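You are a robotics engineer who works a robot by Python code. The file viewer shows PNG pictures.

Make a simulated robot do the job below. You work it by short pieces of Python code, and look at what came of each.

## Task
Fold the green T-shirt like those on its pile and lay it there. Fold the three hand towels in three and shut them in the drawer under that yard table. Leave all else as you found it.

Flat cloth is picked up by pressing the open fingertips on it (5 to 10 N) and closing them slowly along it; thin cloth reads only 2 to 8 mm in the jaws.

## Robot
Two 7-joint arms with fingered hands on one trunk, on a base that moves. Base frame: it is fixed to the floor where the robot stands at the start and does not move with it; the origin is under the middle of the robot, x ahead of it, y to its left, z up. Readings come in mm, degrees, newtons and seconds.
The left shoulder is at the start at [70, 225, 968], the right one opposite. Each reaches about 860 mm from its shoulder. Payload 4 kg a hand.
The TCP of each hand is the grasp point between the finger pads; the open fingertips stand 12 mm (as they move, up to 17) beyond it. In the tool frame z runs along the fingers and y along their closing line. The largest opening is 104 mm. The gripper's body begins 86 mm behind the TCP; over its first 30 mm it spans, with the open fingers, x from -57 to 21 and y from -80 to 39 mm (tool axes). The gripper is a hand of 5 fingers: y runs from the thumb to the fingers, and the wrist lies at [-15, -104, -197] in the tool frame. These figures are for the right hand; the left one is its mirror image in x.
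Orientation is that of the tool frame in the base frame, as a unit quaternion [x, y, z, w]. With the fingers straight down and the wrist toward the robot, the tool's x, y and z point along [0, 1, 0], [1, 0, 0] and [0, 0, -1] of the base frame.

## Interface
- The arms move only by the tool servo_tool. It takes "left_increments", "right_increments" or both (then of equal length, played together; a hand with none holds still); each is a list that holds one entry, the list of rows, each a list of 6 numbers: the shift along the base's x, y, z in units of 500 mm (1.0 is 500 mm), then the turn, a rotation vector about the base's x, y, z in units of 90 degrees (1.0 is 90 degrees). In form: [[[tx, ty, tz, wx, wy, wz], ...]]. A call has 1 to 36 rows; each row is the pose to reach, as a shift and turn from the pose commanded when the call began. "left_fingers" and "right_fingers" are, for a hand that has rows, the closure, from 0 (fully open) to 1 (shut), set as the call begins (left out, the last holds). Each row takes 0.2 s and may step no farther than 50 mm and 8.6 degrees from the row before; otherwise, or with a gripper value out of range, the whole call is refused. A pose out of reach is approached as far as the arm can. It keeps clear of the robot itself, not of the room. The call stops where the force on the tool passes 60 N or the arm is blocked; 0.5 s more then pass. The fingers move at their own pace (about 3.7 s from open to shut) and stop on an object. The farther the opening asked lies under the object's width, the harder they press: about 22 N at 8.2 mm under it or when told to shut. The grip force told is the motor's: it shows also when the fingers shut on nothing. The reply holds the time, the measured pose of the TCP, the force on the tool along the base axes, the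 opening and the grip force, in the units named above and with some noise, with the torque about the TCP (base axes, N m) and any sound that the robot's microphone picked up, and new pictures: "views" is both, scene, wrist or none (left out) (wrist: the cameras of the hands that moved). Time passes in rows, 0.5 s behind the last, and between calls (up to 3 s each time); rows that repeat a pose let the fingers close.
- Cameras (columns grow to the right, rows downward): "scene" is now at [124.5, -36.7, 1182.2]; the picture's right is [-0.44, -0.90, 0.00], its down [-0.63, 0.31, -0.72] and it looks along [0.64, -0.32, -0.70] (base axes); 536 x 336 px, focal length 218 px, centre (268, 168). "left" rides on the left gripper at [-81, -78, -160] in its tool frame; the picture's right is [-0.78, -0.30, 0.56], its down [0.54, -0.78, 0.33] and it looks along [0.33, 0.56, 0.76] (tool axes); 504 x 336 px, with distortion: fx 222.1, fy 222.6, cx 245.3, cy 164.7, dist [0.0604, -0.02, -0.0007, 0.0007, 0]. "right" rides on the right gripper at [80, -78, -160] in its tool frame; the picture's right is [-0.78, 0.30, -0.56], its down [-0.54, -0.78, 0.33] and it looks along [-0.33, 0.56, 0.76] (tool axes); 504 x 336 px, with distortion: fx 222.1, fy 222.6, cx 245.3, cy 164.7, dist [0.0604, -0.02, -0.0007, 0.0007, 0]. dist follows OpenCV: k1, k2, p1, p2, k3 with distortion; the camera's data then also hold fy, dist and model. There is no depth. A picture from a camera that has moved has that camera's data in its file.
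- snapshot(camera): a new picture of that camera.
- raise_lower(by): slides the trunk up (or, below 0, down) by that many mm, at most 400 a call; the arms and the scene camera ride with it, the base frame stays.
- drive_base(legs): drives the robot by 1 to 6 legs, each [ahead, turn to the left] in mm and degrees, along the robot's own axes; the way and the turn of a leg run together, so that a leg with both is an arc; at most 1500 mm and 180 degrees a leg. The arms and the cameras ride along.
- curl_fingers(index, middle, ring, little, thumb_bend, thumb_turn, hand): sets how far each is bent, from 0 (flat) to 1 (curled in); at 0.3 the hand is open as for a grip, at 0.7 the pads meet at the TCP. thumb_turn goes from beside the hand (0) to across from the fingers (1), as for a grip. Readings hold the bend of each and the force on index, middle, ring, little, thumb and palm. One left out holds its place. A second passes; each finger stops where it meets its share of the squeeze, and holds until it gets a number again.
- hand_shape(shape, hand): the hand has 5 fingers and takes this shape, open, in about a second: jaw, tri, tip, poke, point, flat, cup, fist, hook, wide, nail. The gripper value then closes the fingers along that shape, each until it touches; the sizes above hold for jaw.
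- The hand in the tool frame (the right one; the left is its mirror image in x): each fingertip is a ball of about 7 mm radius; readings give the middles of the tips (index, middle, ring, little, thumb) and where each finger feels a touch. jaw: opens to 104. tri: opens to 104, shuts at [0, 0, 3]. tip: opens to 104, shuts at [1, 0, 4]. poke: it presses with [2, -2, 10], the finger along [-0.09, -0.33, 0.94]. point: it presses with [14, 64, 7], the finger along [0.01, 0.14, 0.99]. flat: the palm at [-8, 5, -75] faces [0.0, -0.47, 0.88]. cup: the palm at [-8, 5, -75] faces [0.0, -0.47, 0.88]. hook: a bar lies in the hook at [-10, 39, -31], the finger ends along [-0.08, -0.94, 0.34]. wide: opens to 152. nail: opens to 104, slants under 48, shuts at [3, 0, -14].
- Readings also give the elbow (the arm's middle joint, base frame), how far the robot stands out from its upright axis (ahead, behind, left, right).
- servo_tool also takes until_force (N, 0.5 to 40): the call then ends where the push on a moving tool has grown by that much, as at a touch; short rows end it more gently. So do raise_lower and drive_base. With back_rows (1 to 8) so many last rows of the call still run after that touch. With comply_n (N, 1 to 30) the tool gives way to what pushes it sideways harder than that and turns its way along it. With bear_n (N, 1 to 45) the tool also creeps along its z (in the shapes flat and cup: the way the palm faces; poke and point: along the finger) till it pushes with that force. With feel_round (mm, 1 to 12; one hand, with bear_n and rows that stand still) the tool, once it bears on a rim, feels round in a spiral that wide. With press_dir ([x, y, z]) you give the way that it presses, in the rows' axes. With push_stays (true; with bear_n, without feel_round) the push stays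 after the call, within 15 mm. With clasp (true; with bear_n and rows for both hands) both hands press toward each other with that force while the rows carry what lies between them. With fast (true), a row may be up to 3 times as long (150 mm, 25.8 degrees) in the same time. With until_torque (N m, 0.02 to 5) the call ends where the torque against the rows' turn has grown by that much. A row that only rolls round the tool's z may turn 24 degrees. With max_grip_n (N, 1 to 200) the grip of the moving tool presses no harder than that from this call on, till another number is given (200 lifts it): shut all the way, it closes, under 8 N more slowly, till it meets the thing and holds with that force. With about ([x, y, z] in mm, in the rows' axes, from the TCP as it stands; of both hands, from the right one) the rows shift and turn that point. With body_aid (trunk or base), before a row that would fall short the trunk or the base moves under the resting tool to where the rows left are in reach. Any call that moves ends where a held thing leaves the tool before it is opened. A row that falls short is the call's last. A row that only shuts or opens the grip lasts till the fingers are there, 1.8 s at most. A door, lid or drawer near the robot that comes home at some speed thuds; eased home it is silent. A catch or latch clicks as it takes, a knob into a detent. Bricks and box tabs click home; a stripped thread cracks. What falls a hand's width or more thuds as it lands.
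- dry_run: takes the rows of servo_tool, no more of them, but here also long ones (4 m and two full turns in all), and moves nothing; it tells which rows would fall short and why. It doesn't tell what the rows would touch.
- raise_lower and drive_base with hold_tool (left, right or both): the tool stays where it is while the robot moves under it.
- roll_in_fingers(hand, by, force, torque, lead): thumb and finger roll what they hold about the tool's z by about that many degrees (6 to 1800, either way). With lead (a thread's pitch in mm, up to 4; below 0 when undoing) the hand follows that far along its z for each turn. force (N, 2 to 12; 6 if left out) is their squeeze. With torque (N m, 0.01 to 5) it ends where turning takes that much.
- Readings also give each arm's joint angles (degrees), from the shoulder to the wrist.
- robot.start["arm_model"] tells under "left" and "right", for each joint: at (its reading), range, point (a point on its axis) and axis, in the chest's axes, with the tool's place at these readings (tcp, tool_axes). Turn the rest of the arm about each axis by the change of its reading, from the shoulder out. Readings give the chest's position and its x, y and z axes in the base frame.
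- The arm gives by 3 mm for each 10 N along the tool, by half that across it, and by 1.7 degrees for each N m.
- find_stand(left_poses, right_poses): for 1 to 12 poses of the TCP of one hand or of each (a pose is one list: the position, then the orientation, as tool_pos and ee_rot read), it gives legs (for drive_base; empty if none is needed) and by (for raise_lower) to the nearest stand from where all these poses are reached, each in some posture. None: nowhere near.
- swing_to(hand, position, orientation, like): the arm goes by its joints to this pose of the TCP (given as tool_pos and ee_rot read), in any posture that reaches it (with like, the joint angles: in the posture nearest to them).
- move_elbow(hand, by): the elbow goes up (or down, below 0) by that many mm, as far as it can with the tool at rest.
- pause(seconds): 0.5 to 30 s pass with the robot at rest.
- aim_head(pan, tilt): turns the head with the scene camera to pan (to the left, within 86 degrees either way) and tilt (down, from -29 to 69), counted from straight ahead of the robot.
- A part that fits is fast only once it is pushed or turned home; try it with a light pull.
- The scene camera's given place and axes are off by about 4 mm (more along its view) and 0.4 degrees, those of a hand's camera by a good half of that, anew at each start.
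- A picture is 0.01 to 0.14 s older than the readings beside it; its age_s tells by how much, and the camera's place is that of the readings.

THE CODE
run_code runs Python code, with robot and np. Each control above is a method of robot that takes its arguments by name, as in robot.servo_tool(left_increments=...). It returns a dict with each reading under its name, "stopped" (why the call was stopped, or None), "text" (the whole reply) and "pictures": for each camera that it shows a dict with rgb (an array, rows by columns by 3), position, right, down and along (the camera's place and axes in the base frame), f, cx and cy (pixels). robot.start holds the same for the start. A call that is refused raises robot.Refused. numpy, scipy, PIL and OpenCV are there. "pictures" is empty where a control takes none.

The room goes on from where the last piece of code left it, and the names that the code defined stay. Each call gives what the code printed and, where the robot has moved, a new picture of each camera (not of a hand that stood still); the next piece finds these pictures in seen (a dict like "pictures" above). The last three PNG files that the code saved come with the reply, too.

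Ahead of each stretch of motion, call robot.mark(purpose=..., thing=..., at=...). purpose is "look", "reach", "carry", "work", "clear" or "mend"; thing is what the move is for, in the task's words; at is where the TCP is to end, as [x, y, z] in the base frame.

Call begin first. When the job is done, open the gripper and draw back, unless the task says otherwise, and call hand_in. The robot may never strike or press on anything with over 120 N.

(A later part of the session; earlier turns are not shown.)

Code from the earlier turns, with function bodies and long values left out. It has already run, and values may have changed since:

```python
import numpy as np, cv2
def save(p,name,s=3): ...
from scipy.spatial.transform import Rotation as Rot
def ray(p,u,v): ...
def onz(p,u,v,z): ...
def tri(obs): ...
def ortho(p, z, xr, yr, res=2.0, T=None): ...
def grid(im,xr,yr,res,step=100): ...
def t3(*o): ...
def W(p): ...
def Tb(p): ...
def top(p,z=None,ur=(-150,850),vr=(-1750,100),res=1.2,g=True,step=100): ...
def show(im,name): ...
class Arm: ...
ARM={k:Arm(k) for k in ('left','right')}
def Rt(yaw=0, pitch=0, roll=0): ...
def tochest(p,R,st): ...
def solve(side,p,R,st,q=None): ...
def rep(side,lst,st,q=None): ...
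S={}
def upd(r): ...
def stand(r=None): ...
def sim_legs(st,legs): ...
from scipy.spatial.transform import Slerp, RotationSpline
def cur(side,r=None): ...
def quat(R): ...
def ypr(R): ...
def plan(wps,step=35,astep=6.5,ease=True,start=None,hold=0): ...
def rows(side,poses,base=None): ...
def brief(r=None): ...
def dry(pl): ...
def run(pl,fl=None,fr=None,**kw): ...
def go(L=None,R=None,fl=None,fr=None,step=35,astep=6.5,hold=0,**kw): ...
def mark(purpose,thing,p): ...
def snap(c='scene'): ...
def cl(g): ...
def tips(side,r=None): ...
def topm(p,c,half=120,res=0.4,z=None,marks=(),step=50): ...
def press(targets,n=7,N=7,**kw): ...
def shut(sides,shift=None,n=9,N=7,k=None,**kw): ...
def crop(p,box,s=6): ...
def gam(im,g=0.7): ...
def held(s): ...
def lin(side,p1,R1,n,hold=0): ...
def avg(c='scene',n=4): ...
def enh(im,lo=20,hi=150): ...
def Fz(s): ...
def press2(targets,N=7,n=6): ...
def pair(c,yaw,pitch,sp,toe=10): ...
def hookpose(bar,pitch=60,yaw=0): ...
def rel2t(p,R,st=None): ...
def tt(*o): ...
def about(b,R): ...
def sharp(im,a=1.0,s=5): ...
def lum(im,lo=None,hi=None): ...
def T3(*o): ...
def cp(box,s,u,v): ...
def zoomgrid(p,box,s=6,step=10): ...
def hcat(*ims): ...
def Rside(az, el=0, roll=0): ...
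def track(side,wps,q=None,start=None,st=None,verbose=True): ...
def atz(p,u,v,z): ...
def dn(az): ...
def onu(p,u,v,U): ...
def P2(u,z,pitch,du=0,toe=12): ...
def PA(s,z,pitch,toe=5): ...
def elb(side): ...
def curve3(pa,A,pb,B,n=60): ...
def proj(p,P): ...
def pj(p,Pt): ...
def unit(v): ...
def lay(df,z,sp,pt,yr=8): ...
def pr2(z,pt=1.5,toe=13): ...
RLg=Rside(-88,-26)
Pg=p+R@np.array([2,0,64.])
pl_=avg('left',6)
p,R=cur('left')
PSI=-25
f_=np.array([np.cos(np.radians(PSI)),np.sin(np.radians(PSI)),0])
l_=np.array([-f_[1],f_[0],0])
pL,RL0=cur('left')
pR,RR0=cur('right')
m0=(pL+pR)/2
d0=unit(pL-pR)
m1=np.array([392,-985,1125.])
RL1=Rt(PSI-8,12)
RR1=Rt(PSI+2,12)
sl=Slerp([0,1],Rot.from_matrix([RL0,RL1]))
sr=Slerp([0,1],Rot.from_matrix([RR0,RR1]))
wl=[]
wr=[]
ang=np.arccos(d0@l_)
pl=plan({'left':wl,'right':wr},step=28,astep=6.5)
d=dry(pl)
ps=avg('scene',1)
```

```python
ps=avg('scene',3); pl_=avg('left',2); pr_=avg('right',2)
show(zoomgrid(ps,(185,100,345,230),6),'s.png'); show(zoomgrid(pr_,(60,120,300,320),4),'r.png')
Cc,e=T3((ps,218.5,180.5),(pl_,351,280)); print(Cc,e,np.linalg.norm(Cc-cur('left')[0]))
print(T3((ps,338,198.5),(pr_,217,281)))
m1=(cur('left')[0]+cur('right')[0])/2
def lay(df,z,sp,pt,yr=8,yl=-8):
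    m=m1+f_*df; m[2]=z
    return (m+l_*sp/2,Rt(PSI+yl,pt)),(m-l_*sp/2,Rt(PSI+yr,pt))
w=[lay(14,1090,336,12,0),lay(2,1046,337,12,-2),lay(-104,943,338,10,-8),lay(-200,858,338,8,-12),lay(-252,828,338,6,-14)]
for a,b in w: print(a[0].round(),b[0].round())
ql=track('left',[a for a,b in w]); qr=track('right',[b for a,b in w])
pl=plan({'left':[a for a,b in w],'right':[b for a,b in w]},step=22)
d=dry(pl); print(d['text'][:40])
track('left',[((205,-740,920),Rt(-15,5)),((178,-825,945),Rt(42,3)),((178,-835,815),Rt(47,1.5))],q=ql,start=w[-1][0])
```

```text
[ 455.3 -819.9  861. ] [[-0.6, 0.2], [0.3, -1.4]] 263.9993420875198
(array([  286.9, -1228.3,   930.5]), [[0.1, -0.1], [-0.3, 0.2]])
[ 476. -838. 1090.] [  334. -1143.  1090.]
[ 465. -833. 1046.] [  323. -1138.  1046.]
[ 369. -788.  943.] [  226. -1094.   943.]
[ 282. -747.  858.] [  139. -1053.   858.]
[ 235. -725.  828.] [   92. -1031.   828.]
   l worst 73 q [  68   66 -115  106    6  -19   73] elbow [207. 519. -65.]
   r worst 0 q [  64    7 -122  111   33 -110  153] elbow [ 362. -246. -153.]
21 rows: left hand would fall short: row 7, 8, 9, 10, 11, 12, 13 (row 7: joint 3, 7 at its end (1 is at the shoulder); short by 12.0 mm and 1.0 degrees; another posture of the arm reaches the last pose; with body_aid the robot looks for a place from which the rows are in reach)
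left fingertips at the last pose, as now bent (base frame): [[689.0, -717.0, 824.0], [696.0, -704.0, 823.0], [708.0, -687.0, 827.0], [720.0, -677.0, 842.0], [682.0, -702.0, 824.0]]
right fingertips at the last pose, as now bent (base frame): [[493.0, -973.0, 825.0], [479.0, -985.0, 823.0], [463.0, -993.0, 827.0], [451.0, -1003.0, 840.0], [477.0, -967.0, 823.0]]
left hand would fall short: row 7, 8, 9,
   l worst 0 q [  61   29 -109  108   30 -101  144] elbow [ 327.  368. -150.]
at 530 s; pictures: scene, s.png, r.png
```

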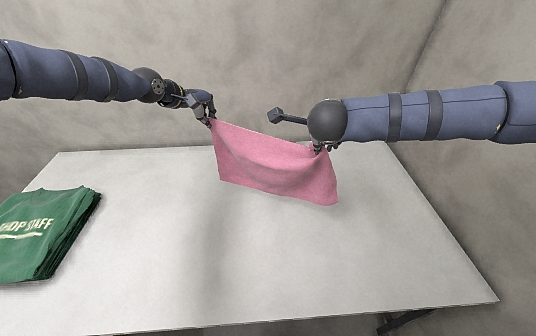

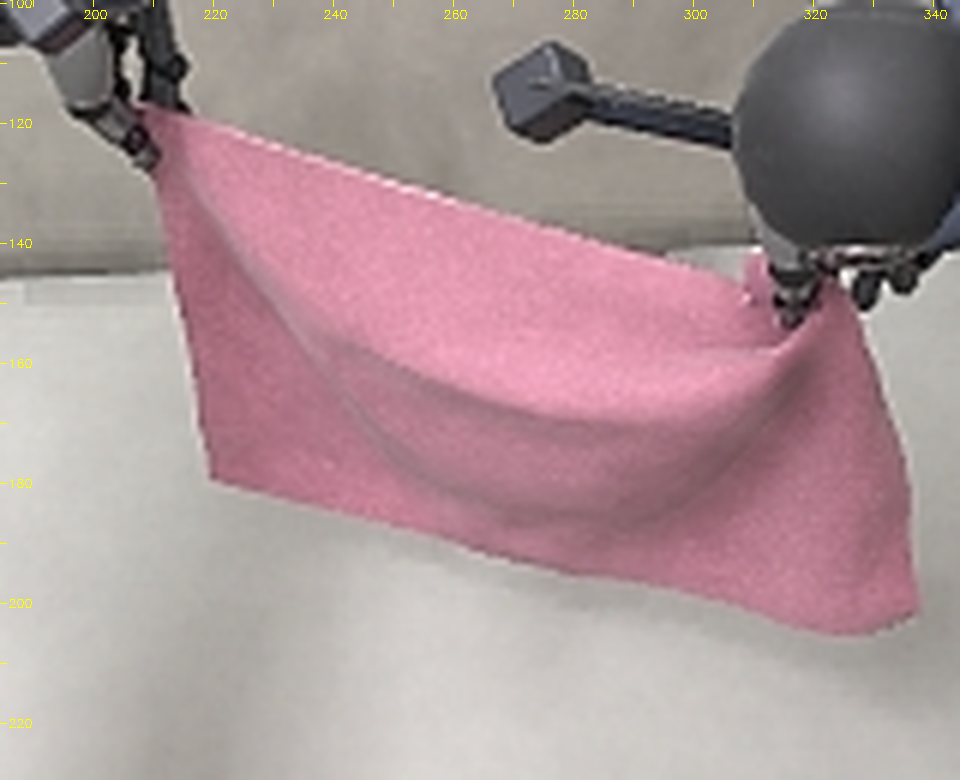

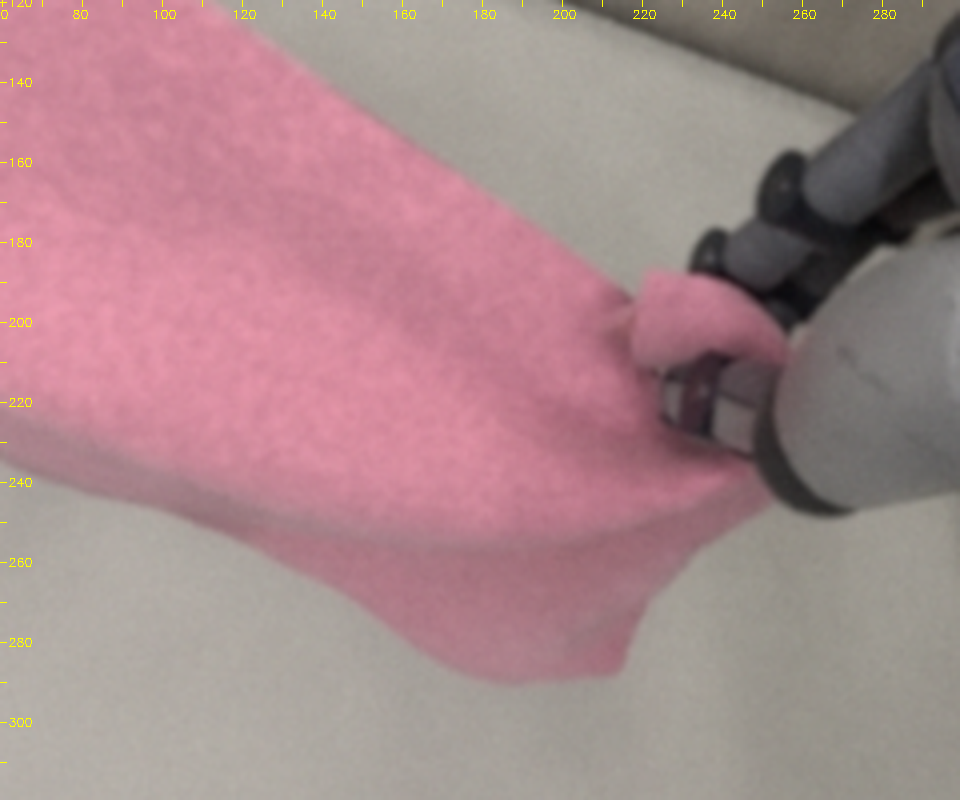

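```python
import itertools,io,contextlib
def worst_track(side,wps,q=None,start=None):
    st=stand(); q=np.radians(S[side+'_joint angles']) if q is None else q
    pl=plan({side:wps},step=22,start={side:start} if start else None)[side]; worst=0; qs=[]
    for p,R in pl:
        pc,Rc=tochest(p,R,st); q0=q; q,e,a,pts=ARM[side].ik(pc,Rc,q,n=14,mid=0.004); worst=max(worst,e+3*a); qs.append(np.degrees(q))
    qs=np.array(qs); return worst,qs[-1].round(),np.abs(np.diff(qs,axis=0)).max().round(),q
res=[]
for dy,dp,dr in itertools.product((-25,-12,0,12,25),(-20,-10,0,12),(-15,0,15)):
    wl=[]
    for i,(a,b) in enumerate(w):
        k=[0.5,0.9,1,0.7,0.3][i]; pt=[12,12,10,8,6][i]
        wl.append((a[0],Rt(PSI-8+k*dy,pt+k*dp,k*dr)))
    wo,qe,dq,_=worst_track('left',wl); res.append((wo,dq,dy,dp,dr,qe))
for r in sorted(res,key=lambda r:(round(r[0]/3),r[1]))[:12]: print(round(r[0],1),r[1:])
```

```text
0.0 (np.float64(9.0), -12, 12, 0, array([  71.,   66., -120.,  105.,  -16.,  -14.,   93.]))
0.0 (np.float64(10.0), -25, 12, 15, array([  69.,   66., -119.,  106.,  -14.,  -16.,   86.]))
0.0 (np.float64(10.0), 0, 0, -15, array([  80.,   63., -131.,  104.,  -11.,  -12.,   99.]))
0.0 (np.float64(10.0), 0, 12, -15, array([  69.,   67., -118.,  104.,  -16.,  -11.,   98.]))
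0.0 (np.float64(11.0), -12, 0, 0, array([  78.,   64., -127.,  105.,   -4.,  -15.,   85.]))
0.0 (np.float64(12.0), -12, 0, -15, array([  85.,   61., -137.,  102.,  -28.,   -9.,  116.]))
0.0 (np.float64(14.0), -25, 12, -15, array([  73.,   65., -122.,  100.,  -42.,   -3.,  120.]))
0.0 (np.float64(14.0), -25, 12, 0, array([  76.,   65., -126.,  103.,  -28.,  -10.,  105.]))
0.0 (np.float64(15.0), -25, 0, 15, array([  71.,   65., -119.,  106.,    4.,  -17.,   69.]))
0.0 (np.float64(15.0), -12, 12, -15, array([  73.,   66., -123.,  102.,  -28.,   -8.,  109.]))
0.0 (np.float64(16.0), -25, 0, -15, array([  86.,   60., -139.,  101.,  -47.,   -6.,  133.]))
0.0 (np.float64(16.0), -25, 0, 0, array([  86.,   60., -138.,  104.,  -24.,  -12.,  108.]))
at 530 s; pictures: none, as the robot has not moved
```

```python
wl=[]
for i,(a,b) in enumerate(w):
    k=[0.5,0.9,1,0.7,0.3][i]; pt=[12,12,10,8,6][i]
    wl.append((a[0],Rt(PSI-8-12*k,pt+6*k,0)))
wr=[(b[0]+np.array([0,0,dz])+f_*df,b[1]) for (a,b),dz,df in zip(w,(-15,-40,-30,-12,0),(0,0,10,18,22))]
pl=plan({'left':wl,'right':wr},step=22)
d=dry(pl); print(d['text'][:200]); print([round(np.linalg.norm(a[0]-b[0])) for a,b in zip(wl,wr)])
assert 'every row' in d['text']
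mark('carry','pink hand towel',wr[-1][0])
run(pl); brief()
ps=avg('scene',3); pl_=avg('left',2); pr_=avg('right',2)
show(top(ps,806,(0,620),(-1350,-600),0.8,step=50),'t.png'); save(pl_,'l.png',2); save(pr_,'r.png',2)
```

```text
23 rows: every row is in reach
left fingertips at the last pose, as now bent (base frame): [[689.0, -717.0, 824.0], [697.0, -705.0, 823.0], [709.0, -689.0, 827.0], [722.0, -679.0, 842.0], [682.0, -702.0, 823.0]]
right fingertips at the last pose, as now bent (base frame): [[510.0, -986.0, 825.0], [497.0, -999.0, 823.0], [480.0, -1006.0, 827.0], [469.0, -1016.0, 840.0], [495.0, -980.0, 823.0]]
every row is in reach
left fingertips at the last pose, as now bent (base frame): [[689.0, -717.0, 824.0], [697.0, -705.0, 823.0], [709.0, -689.0, 827.0], [722.0, -679.0, 842.0], [682.0, -702.0, 823.0
[336, 339, 339, 339, 339]
l [ 235. -725.  828.] [-36.4   7.7   0. ] F [1.6 0.1 2.2] gap 0.0 grip 22.5 ff [0.1, 0.0, 0.0, 0.1, 0.1, 0.0] q [  86   60 -140  105  -30  -17  116]
r [  112. -1041.   828.] [-38.7   6.1  -0.3] F [ 1.  -0.3  1.8] gap 0.0 grip 22.0 ff [0.2, 0.0, 0.0, 0.0, 0.0, 0.1] q [  66    8 -121  110   32 -107  150]
t 535.4 stand [-251.6 -962.    -4.2 1281.2] []
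at 536 s; pictures: scene, right, left, t.png, l.png, r.png
```

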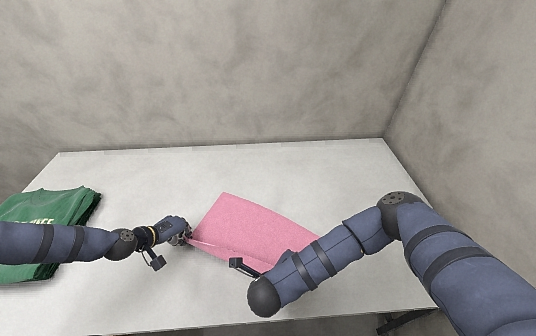

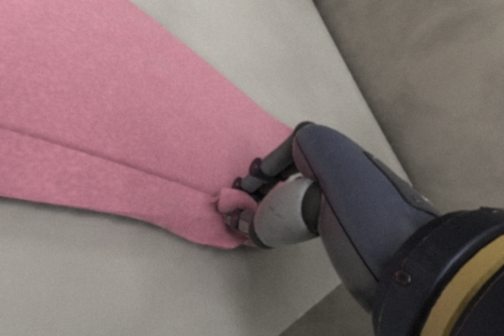

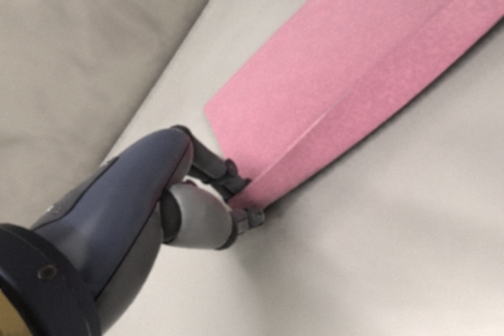

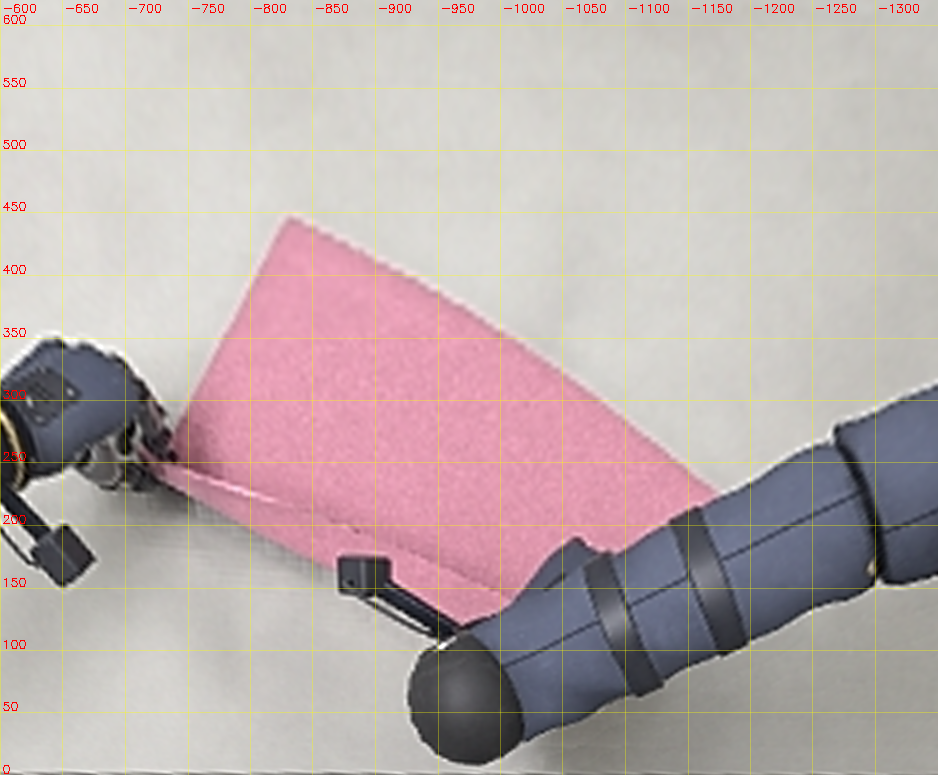

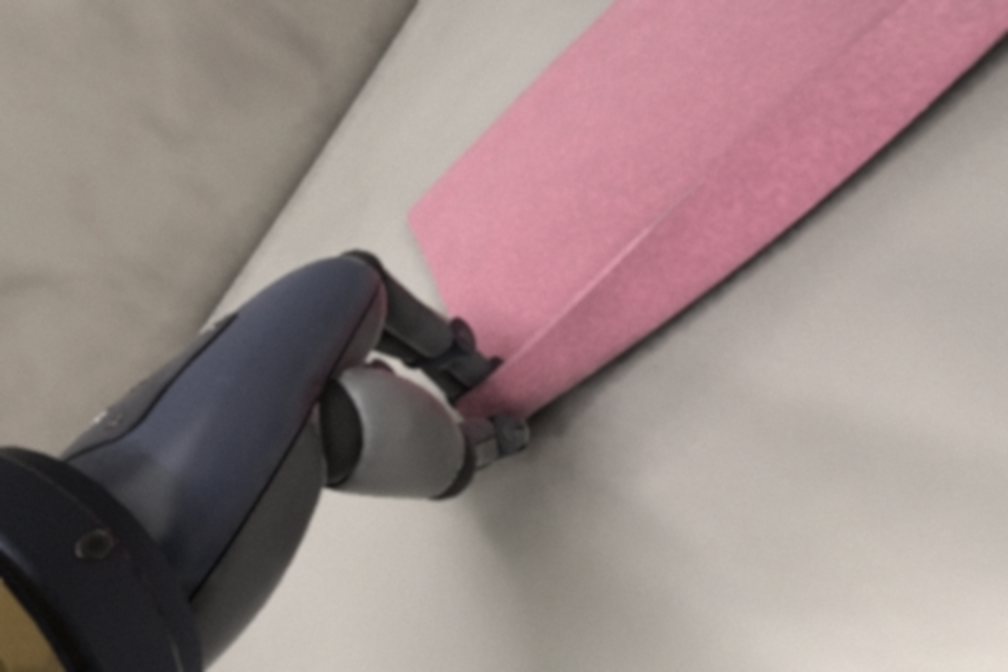

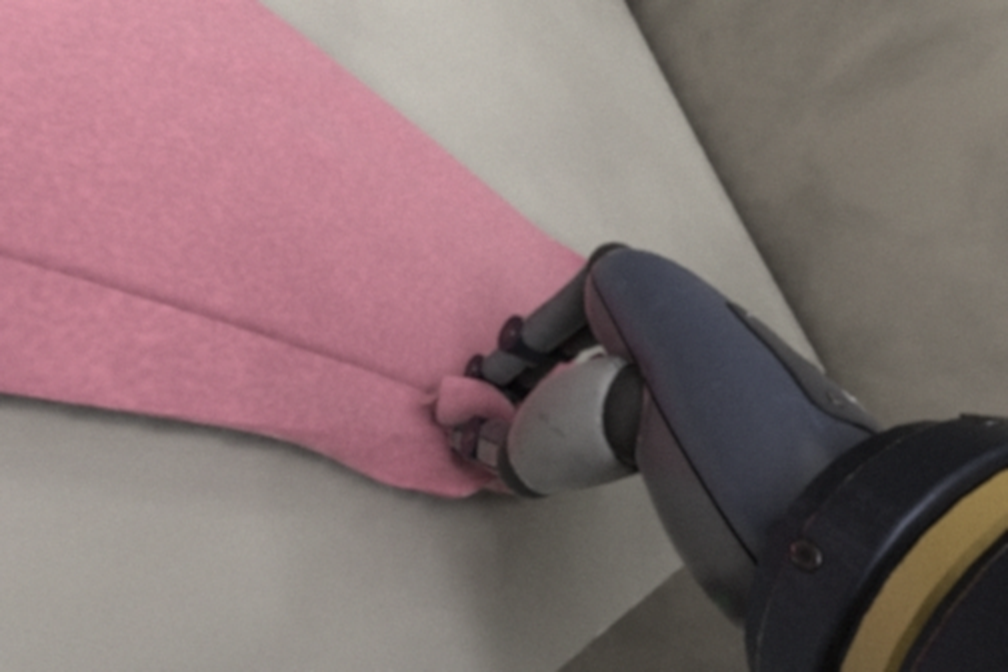

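```python
pR,RR0=cur('right')
mark('work','pink hand towel',(35,-1015,830))
w1=[(pR-f_*10+[0,0,1],Rt(-36,2)),(pR-f_*24+[0,0,4],Rt(-32,-4))]
pl=plan({'right':w1},step=4.5,astep=2.0)
w2=[(pR-f_*55+[0,0,4],Rt(-25,-12)),(pR-f_*105+[0,0,4],Rt(-18,-18)),(pR-f_*118+[0,0,30],Rt(-15,-18)),(pR-f_*105+[0,-20,110],Rt(-5,-14))]
pl2=plan({'right':w2},step=16,astep=5,start={'right':w1[-1]})
pl={'right':pl['right']+pl2['right']}
print(len(pl['right']))
d=dry(pl); print(d['text'][:300])
track('right',w1+w2)
```

```text
23
23 rows: every row is in reach
right fingertips at the last pose, as now bent (base frame): [[418.0, -938.0, 934.0], [413.0, -955.0, 931.0], [405.0, -971.0, 938.0], [406.0, -987.0, 949.0], [402.0, -941.0, 937.0]]
every row is in reach
right fingertips at the last pose, as now bent (base frame): [[418.0, -938.0, 934.0], [413.0, -955.0, 931.0], [405.0, -971.0, 938.0], [406.0, -987.0, 949.0], [402.0, -941.0, 937.0]]
   r worst 0 q [  78   18 -113  139   44  -96  127] elbow [ 381. -308.  -74.]
at 536 s; pictures: scene
```

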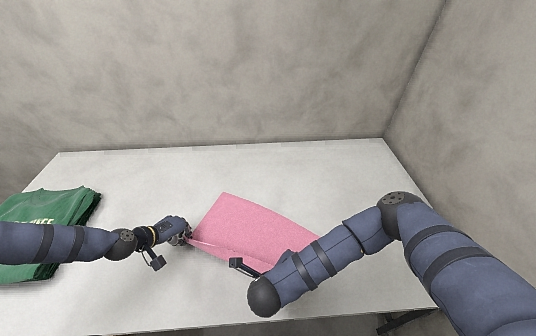

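```python
run(pl,fr=cl(50)); brief()
ps=avg('scene',3); pl_=avg('left',2); pr_=avg('right',2)
show(top(ps,806,(-50,570),(-1350,-600),0.8,step=50),'t.png'); save(pl_,'l.png',2); save(pr_,'r.png',2)
```

```text
l [ 235. -725.  829.] [-36.4   7.7   0. ] F [1.7 0.3 2.3] gap 0.0 grip 22.1 ff [0.0, 0.0, 0.0, 0.1, 0.1, 0.0] q [  86   60 -140  105  -30  -17  115]
r [   17. -1017.   938.] [ -5.4 -13.9   0.3] F [ 1.3 -0.1  0.2] gap 49.2 grip 0.1 ff [0.1, 0.1, 0.1, 0.0, 0.1, 0.0] q [  79   18 -113  139   44  -96  128]
t 540.7 stand [-251.7 -962.    -4.2 1279.7] []
at 541 s; pictures: scene, right, t.png, l.png, r.png
```

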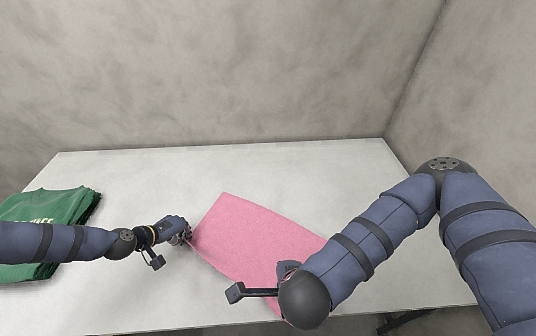

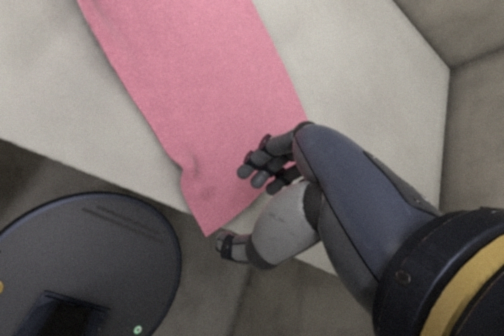

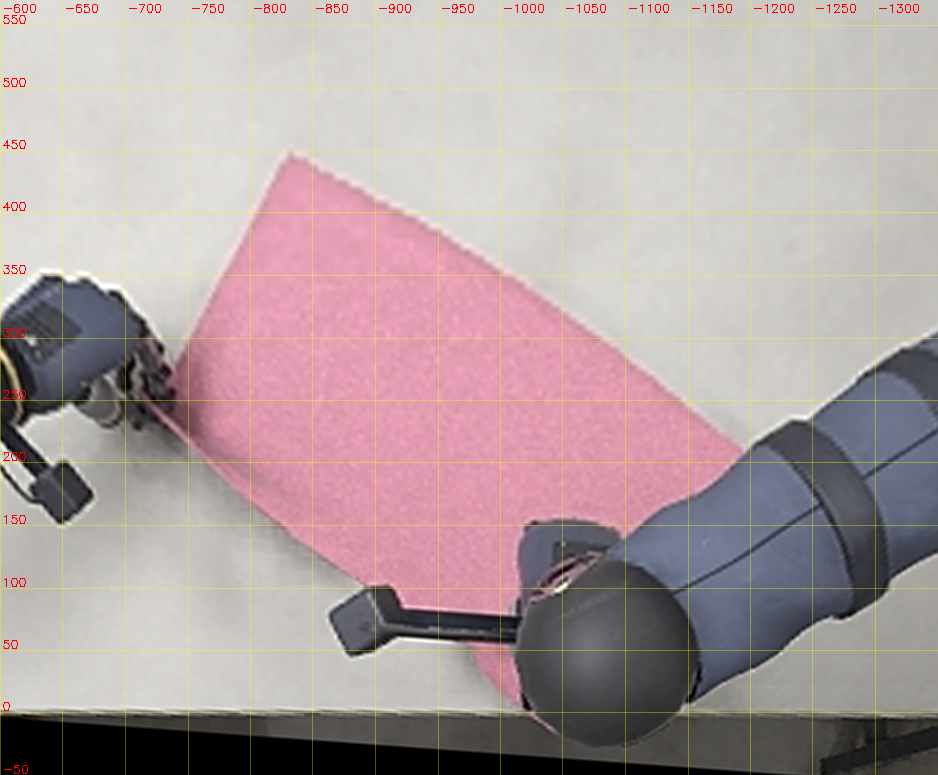

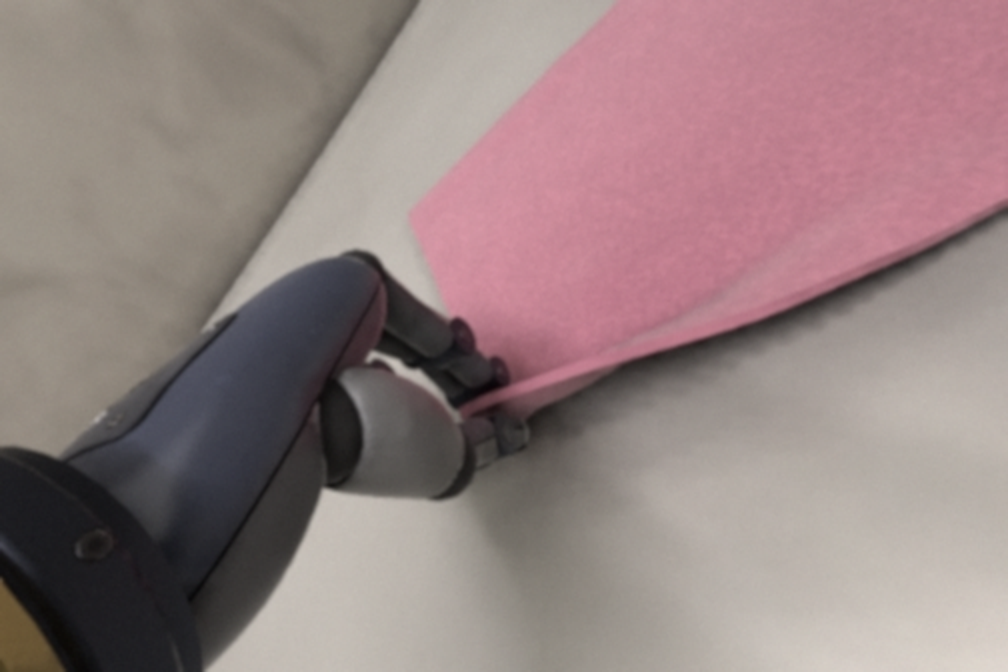

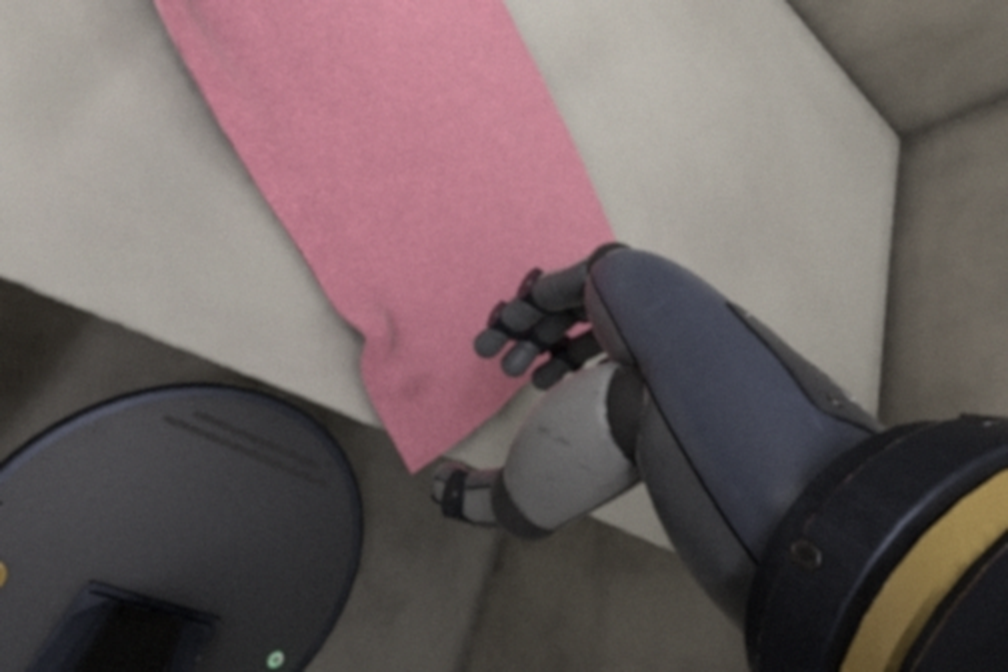

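```python
pL,RL0=cur('left'); pR,RR0=cur('right')
mark('reach','pink hand towel',(340,-935,815))
n=6
l1=[(pL+(-f_*12+np.array([0,0,6]))*(i+1)/n,RL0) for i in range(n)]
wl=[(pL-f_*26+[0,0,42],RL0),((205,-740,915),Rt(-15,5)),((172,-815,935),Rt(41,2))]
l2=plan({'left':wl},step=30,astep=7.5,start={'left':l1[-1]})['left']
LL=l1+l2
RRr=plan({'right':[((150,-1030,950),Rt(22,-4)),((332,-950,940),Rt(70,2))]},step=22,astep=4.6)['right']
print(len(LL),len(RRr))
m=max(len(LL),len(RRr)); LL=LL+[LL[-1]]*(m-len(LL)); RRr=[(pR,RR0)]*(m-len(RRr))+RRr
pl={'left':LL,'right':RRr}
d=dry(pl); print(d['text'][:300])
assert 'every row' in d['text']
run(pl,fl=cl(54),fr=cl(54)); brief()
ps=avg('scene',4); pl_=avg('left',3); pr_=avg('right',3)
show(top(ps,806,(-50,570),(-1350,-600),0.8,step=50),'t.png'); show(top(pl_,806,(-50,570),(-1350,-600),0.8,step=50),'l.png'); show(top(pr_,806,(-50,570),(-1350,-600),0.8,step=50),'r.png')
```

```text
20 19
20 rows: every row is in reach
left fingertips at the last pose, as now bent (base frame): [[618.0, -785.0, 930.0], [607.0, -773.0, 930.0], [595.0, -758.0, 934.0], [590.0, -743.0, 948.0], [603.0, -787.0, 931.0]]
right fingertips at the last pose, as now bent (base frame): [[748.0, -916.0, 937.0], [762.0, -925.0, 937.0], [776.0, -934.0, 941.0], [790.0, -940.0, 953.0], [718.0, -975.0, 936.0]]
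every row is in reach
left fingertips at the last pose, as now bent (base frame): [[618.0, -785.0, 930.0], [607.0, -773.0, 930.0], [595.0, -758.0, 934.0], [590.0, -743.0, 948.0], [603.0, -787.0, 931.0]]
right fingertips at the last pose, as now bent (base frame): [[748.0, -916.0, 937.0], [762.0, -92
l [ 172. -816.  935.] [41.   2.3  0. ] F [2.4 0.8 2.9] gap 53.1 grip 0.1 ff [0.0, 0.0, 0.1, 0.0, 0.0, 0.1] q [  78   36 -111  128   41 -106  142]
r [ 332. -949.  941.] [70.1  1.9 -0. ] F [0.6 0.2 1. ] gap 53.4 grip 0.0 ff [0.0, 0.1, 0.0, 0.0, 0.0, 0.0] q [  84   14 -108   71  110  -33  -30]
t 545.2 stand [-251.7 -962.    -4.2 1280.7] []
at 545 s; pictures: scene, right, left, t.png, l.png, r.png
```

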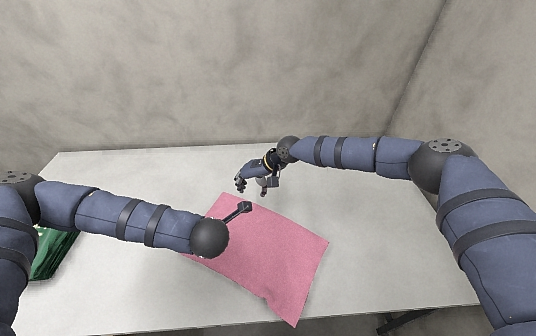

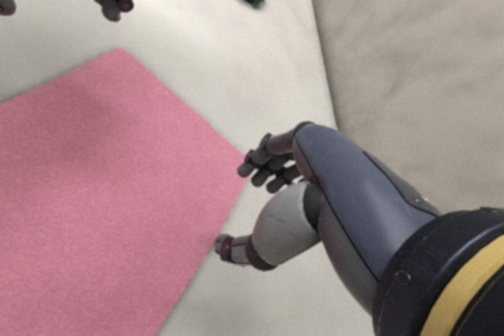

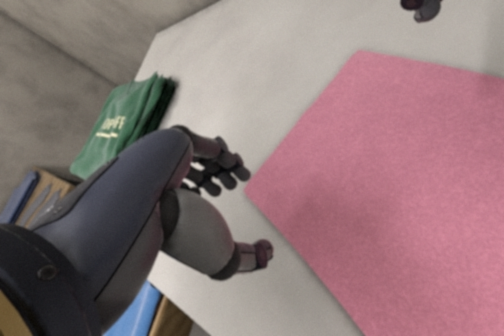

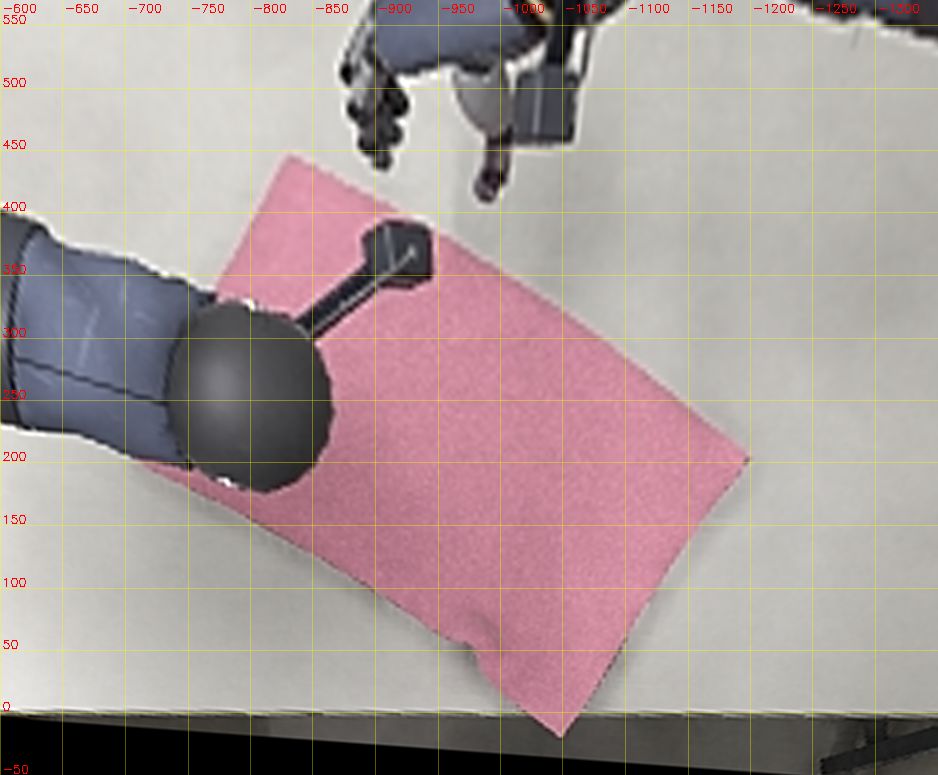

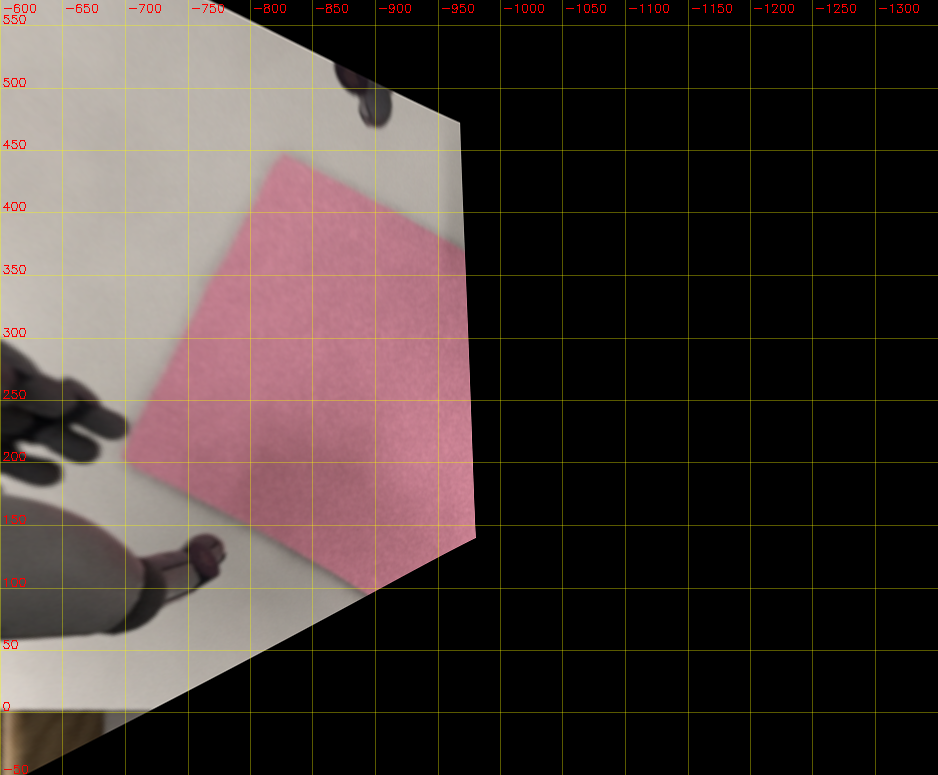

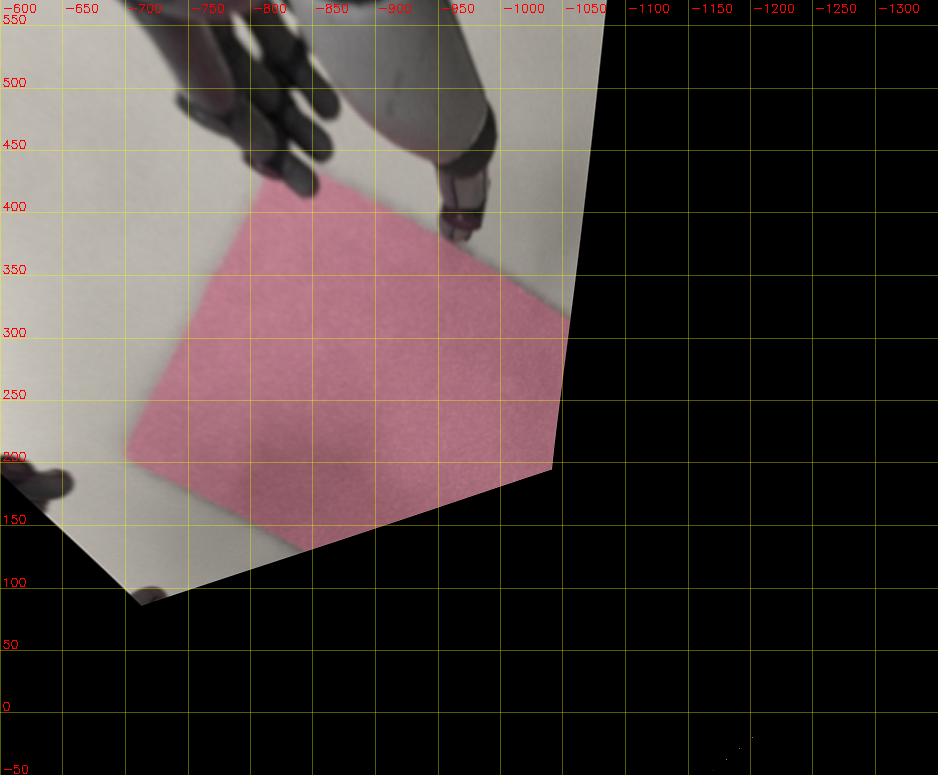

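```python
YP=62.2; cc=np.array([257.3,-887,0]); SP=200
def pr2(z,pt=1.5,toe=13): return pair((cc[0],cc[1],z),YP,pt,SP,toe)
a,b=pr2(880); a2,b2=pr2(826); print(a2[0].round(),b2[0].round())
mark('reach','pink hand towel',pr2(815)[1][0])
pl=plan({'left':[a,a2],'right':[b,b2]},step=28)
d=dry(pl); print(d['text'][:40])
assert 'every row' in d['text']
run(pl,fl=cl(54),fr=cl(54))
a3,b3=pr2(815)
press2({'left':a3,'right':b3},N=9,n=6); brief()
mark('work','pink hand towel',b3[0])
shut(['left','right'],None,n=11,N=9); brief(); print(held('left'),held('right'))
```

```text
[ 169. -840.  826.] [ 346. -934.  826.]
6 rows: every row is in reach
left fingertips at the last pose, as now bent (base frame): [[632.0, -790.0, 823.0], [621.0, -776.0, 823.0], [611.0, -762.0, 827.0], [604.0, -749.0, 839.0], [573.0, -826.0, 822.0]]
right fingertips at the last pose, as now bent (base frame): [[763.0, -901.0, 822.0], [778.0, -909.0, 822.0], [792.0, -916.0, 826.0], [807.0, -921.0, 838.0], [737.0, -966.0, 822.0]]
every row is in reach
left fingertips at
l [ 168. -841.  815.] [49.5  1.2 -0.3] F [1.9 0.9 8.2] gap 53.7 grip 0.1 ff [0.1, 0.0, 0.1, 0.0, 0.0, 0.1] q [  64   27 -113  108   34 -100  150]
r [ 346. -933.  814.] [75.4  1.3 -0.2] F [-1.5 -0.5  9.3] gap 53.4 grip 0.1 ff [0.0, 0.0, 0.0, 0.0, 0.0, 0.0] q [ 65   0 -99  38 117 -40 -61]
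t 549.9 stand [-251.6 -962.    -4.2 1280.8] []
l [ 168. -841.  816.] [49.5  1.5 -0.4] F [1.6 1.5 9.1] gap 0.0 grip 21.9 ff [0.0, 0.0, 0.0, 0.0, 0.0, 0.0] q [  64   27 -113  108   34 -100  150]
r [ 345. -933.  814.] [75.5  1.6 -0.1] F [-2.5  0.4  9.3] gap 0.0 grip 21.6 ff [0.1, 0.0, 0.0, 0.0, 0.0, 0.0] q [ 65   1 -98  38 117 -40 -62]
t 554.6 stand [-251.6 -962.    -4.2 1280.8] []
{'thumb': [0.0, -11.6, 4.3], 'index': [-6.1, 4.9, 5.0], 'middle': [10.0, 4.8, 3.9], 'gap': 0.0} {'thumb': [0.8, -18.4, 2.1], 'index': [5.8, -0.9, 3.0], 'middle': [-10.9, 0.2, 3.9], 'gap': 0.0}
at 555 s; pictures: scene, right, left
```

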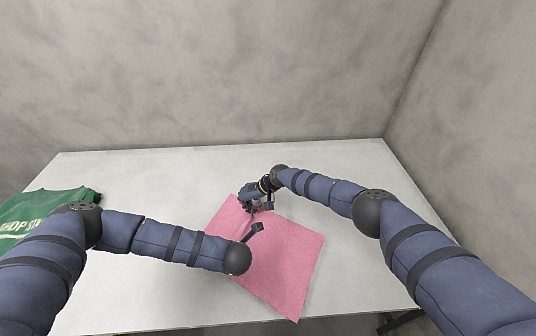

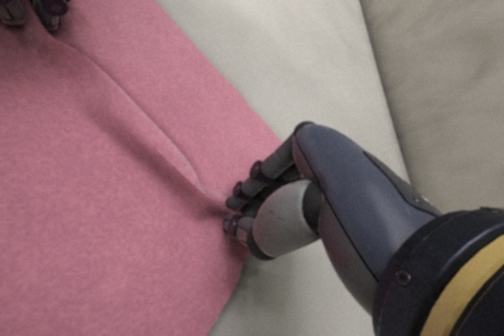

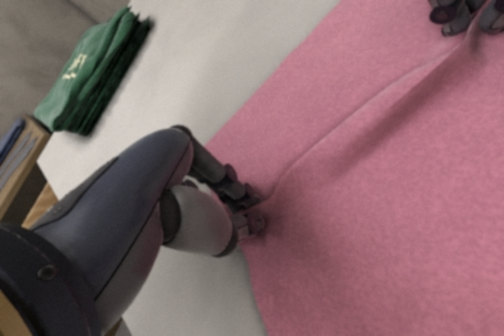

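```python
w=[pair((259,-888,870),59,2,199,13),pair((268,-910,980),42,4,199,13),pair((270,-955,1090),21,6,199,14),pair((256,-1012,1165),-4.2,8,199,14)]
track('left',[a for a,b in w]); track('right',[b for a,b in w])
mark('carry','pink hand towel',w[-1][1][0])
pl=plan({'left':[a for a,b in w],'right':[b for a,b in w]},step=28,astep=6)
d=dry(pl); print(d['text'][:40])
assert 'every row' in d['text']
run(pl); brief(); print(held('left'),held('right'))
ps=avg('scene',1); show(zoomgrid(ps,(195,130,375,280),6),'s.png')
```

```text
l worst 0 q [107  43 -96 124  60 -72  74] elbow [315. 435.  73.]
   r worst 0 q [103  48 -91 125  60 -73  69] elbow [ 300. -457.   51.]
17 rows: every row is in reach
left fingertips at the last pose, as now bent (base frame): [[679.0, -903.0, 1157.0], [687.0, -890.0, 1158.0], [692.0, -871.0, 1161.0], [700.0, -859.0, 1174.0], [668.0, -890.0, 1156.0]]
right fingertips at the last pose, as now bent (base frame): [[621.0, -1082.0, 1157.0], [621.0, -1099.0, 1157.0], [620.0, -1115.0, 1160.0], [619.0, -1131.0, 1173.0], [603.0, -1087.0, 1156.0]]
every row is in reach
left fingertips at
l [ 264. -913. 1162.] [-18.2   7.9   0.6] F [0.1 0.2 2.1] gap 0.0 grip 22.2 ff [0.0, 0.1, 0.0, 0.1, 0.1, 0.0] q [106  43 -96 124  60 -72  74]
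r [  249. -1112.  1161.] [9.8 7.7 0.3] F [1.3 0.6 0.8] gap 0.0 grip 22.3 ff [0.0, 0.0, 0.1, 0.0, 0.0, 0.1] q [ 126   43 -119  125   64  -56   79]
t 558.5 stand [-251.7 -962.    -4.2 1281. ] []
{'thumb': [-2.4, -12.1, 4.3], 'index': [-4.8, 5.1, 5.9], 'middle': [11.4, 2.8, 3.0], 'gap': 0.0} {'thumb': [-1.6, -15.9, 2.3], 'index': [5.8, -0.9, 3.0], 'middle': [-12.2, 0.3, 5.0], 'gap': 0.0}
at 560 s; pictures: scene, right, left, s.png
```

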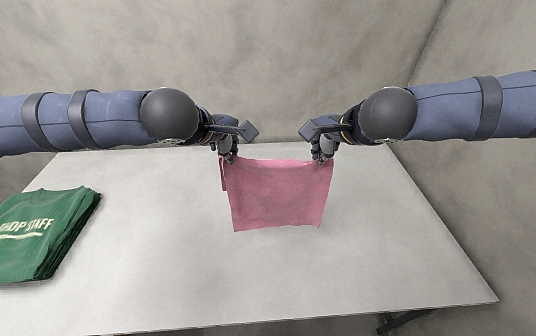

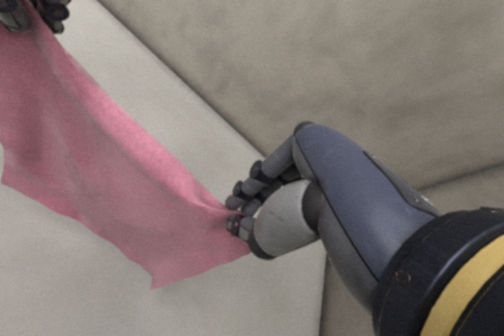

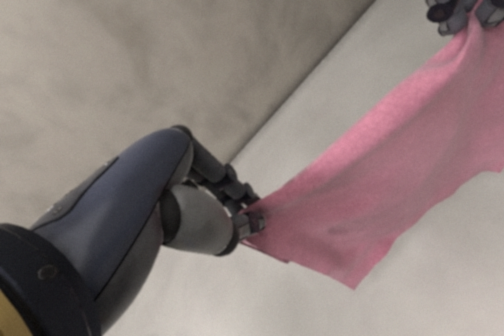

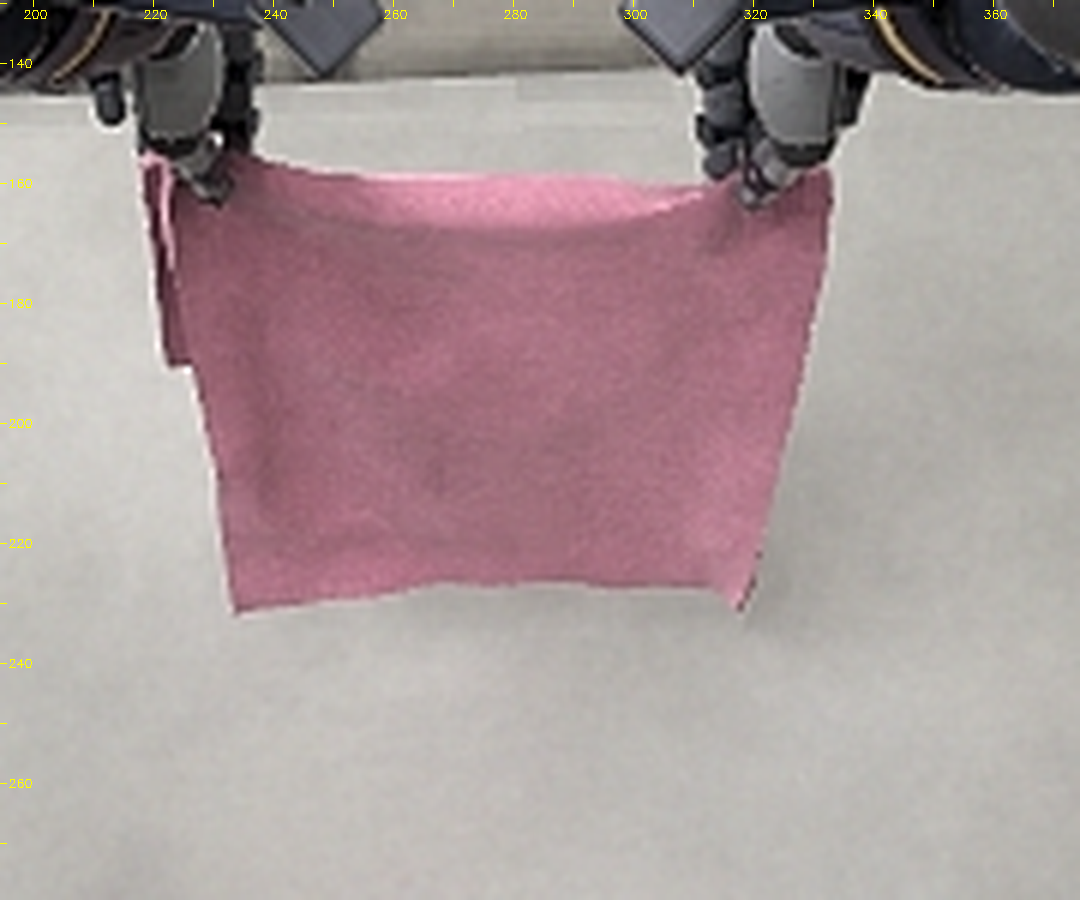

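```python
mark('carry','pink hand towel',(-187,-400,1160))
r=upd(robot.drive_base(legs=[[76,94]])); brief()
```

```text
l [-284. -405. 1161.] [75.3  7.9  0.5] F [-1.2  1.1  1.5] gap 0.0 grip 22.3 ff [0.0, 0.0, 0.1, 0.1, 0.1, 0.0] q [106  43 -96 124  60 -72  74]
r [ -84. -407. 1160.] [103.3   7.6   0. ] F [-1.7  1.5 -0.4] gap 0.0 grip 22.1 ff [0.1, 0.0, 0.1, 0.1, 0.1, 0.1] q [ 126   43 -119  125   64  -56   79]
t 565.3 stand [-203.5 -915.6   89.5 1281. ] []
at 566 s; pictures: scene, right, left
```

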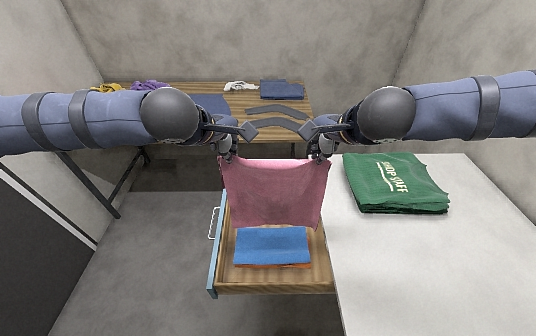

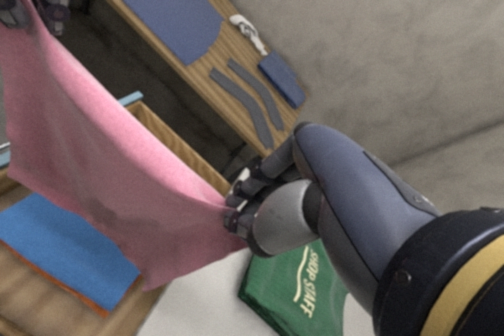

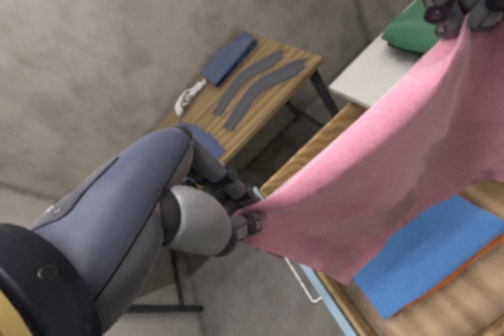

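```python
ps=avg('scene',4); pl_=avg('left',2); pr_=avg('right',2)
show(zoomgrid(ps,(195,140,375,310),6),'a.png')
save(pl_,'l.png',2); save(pr_,'r.png',2)
```

```text
at 567 s; pictures: a.png, l.png, r.png
```

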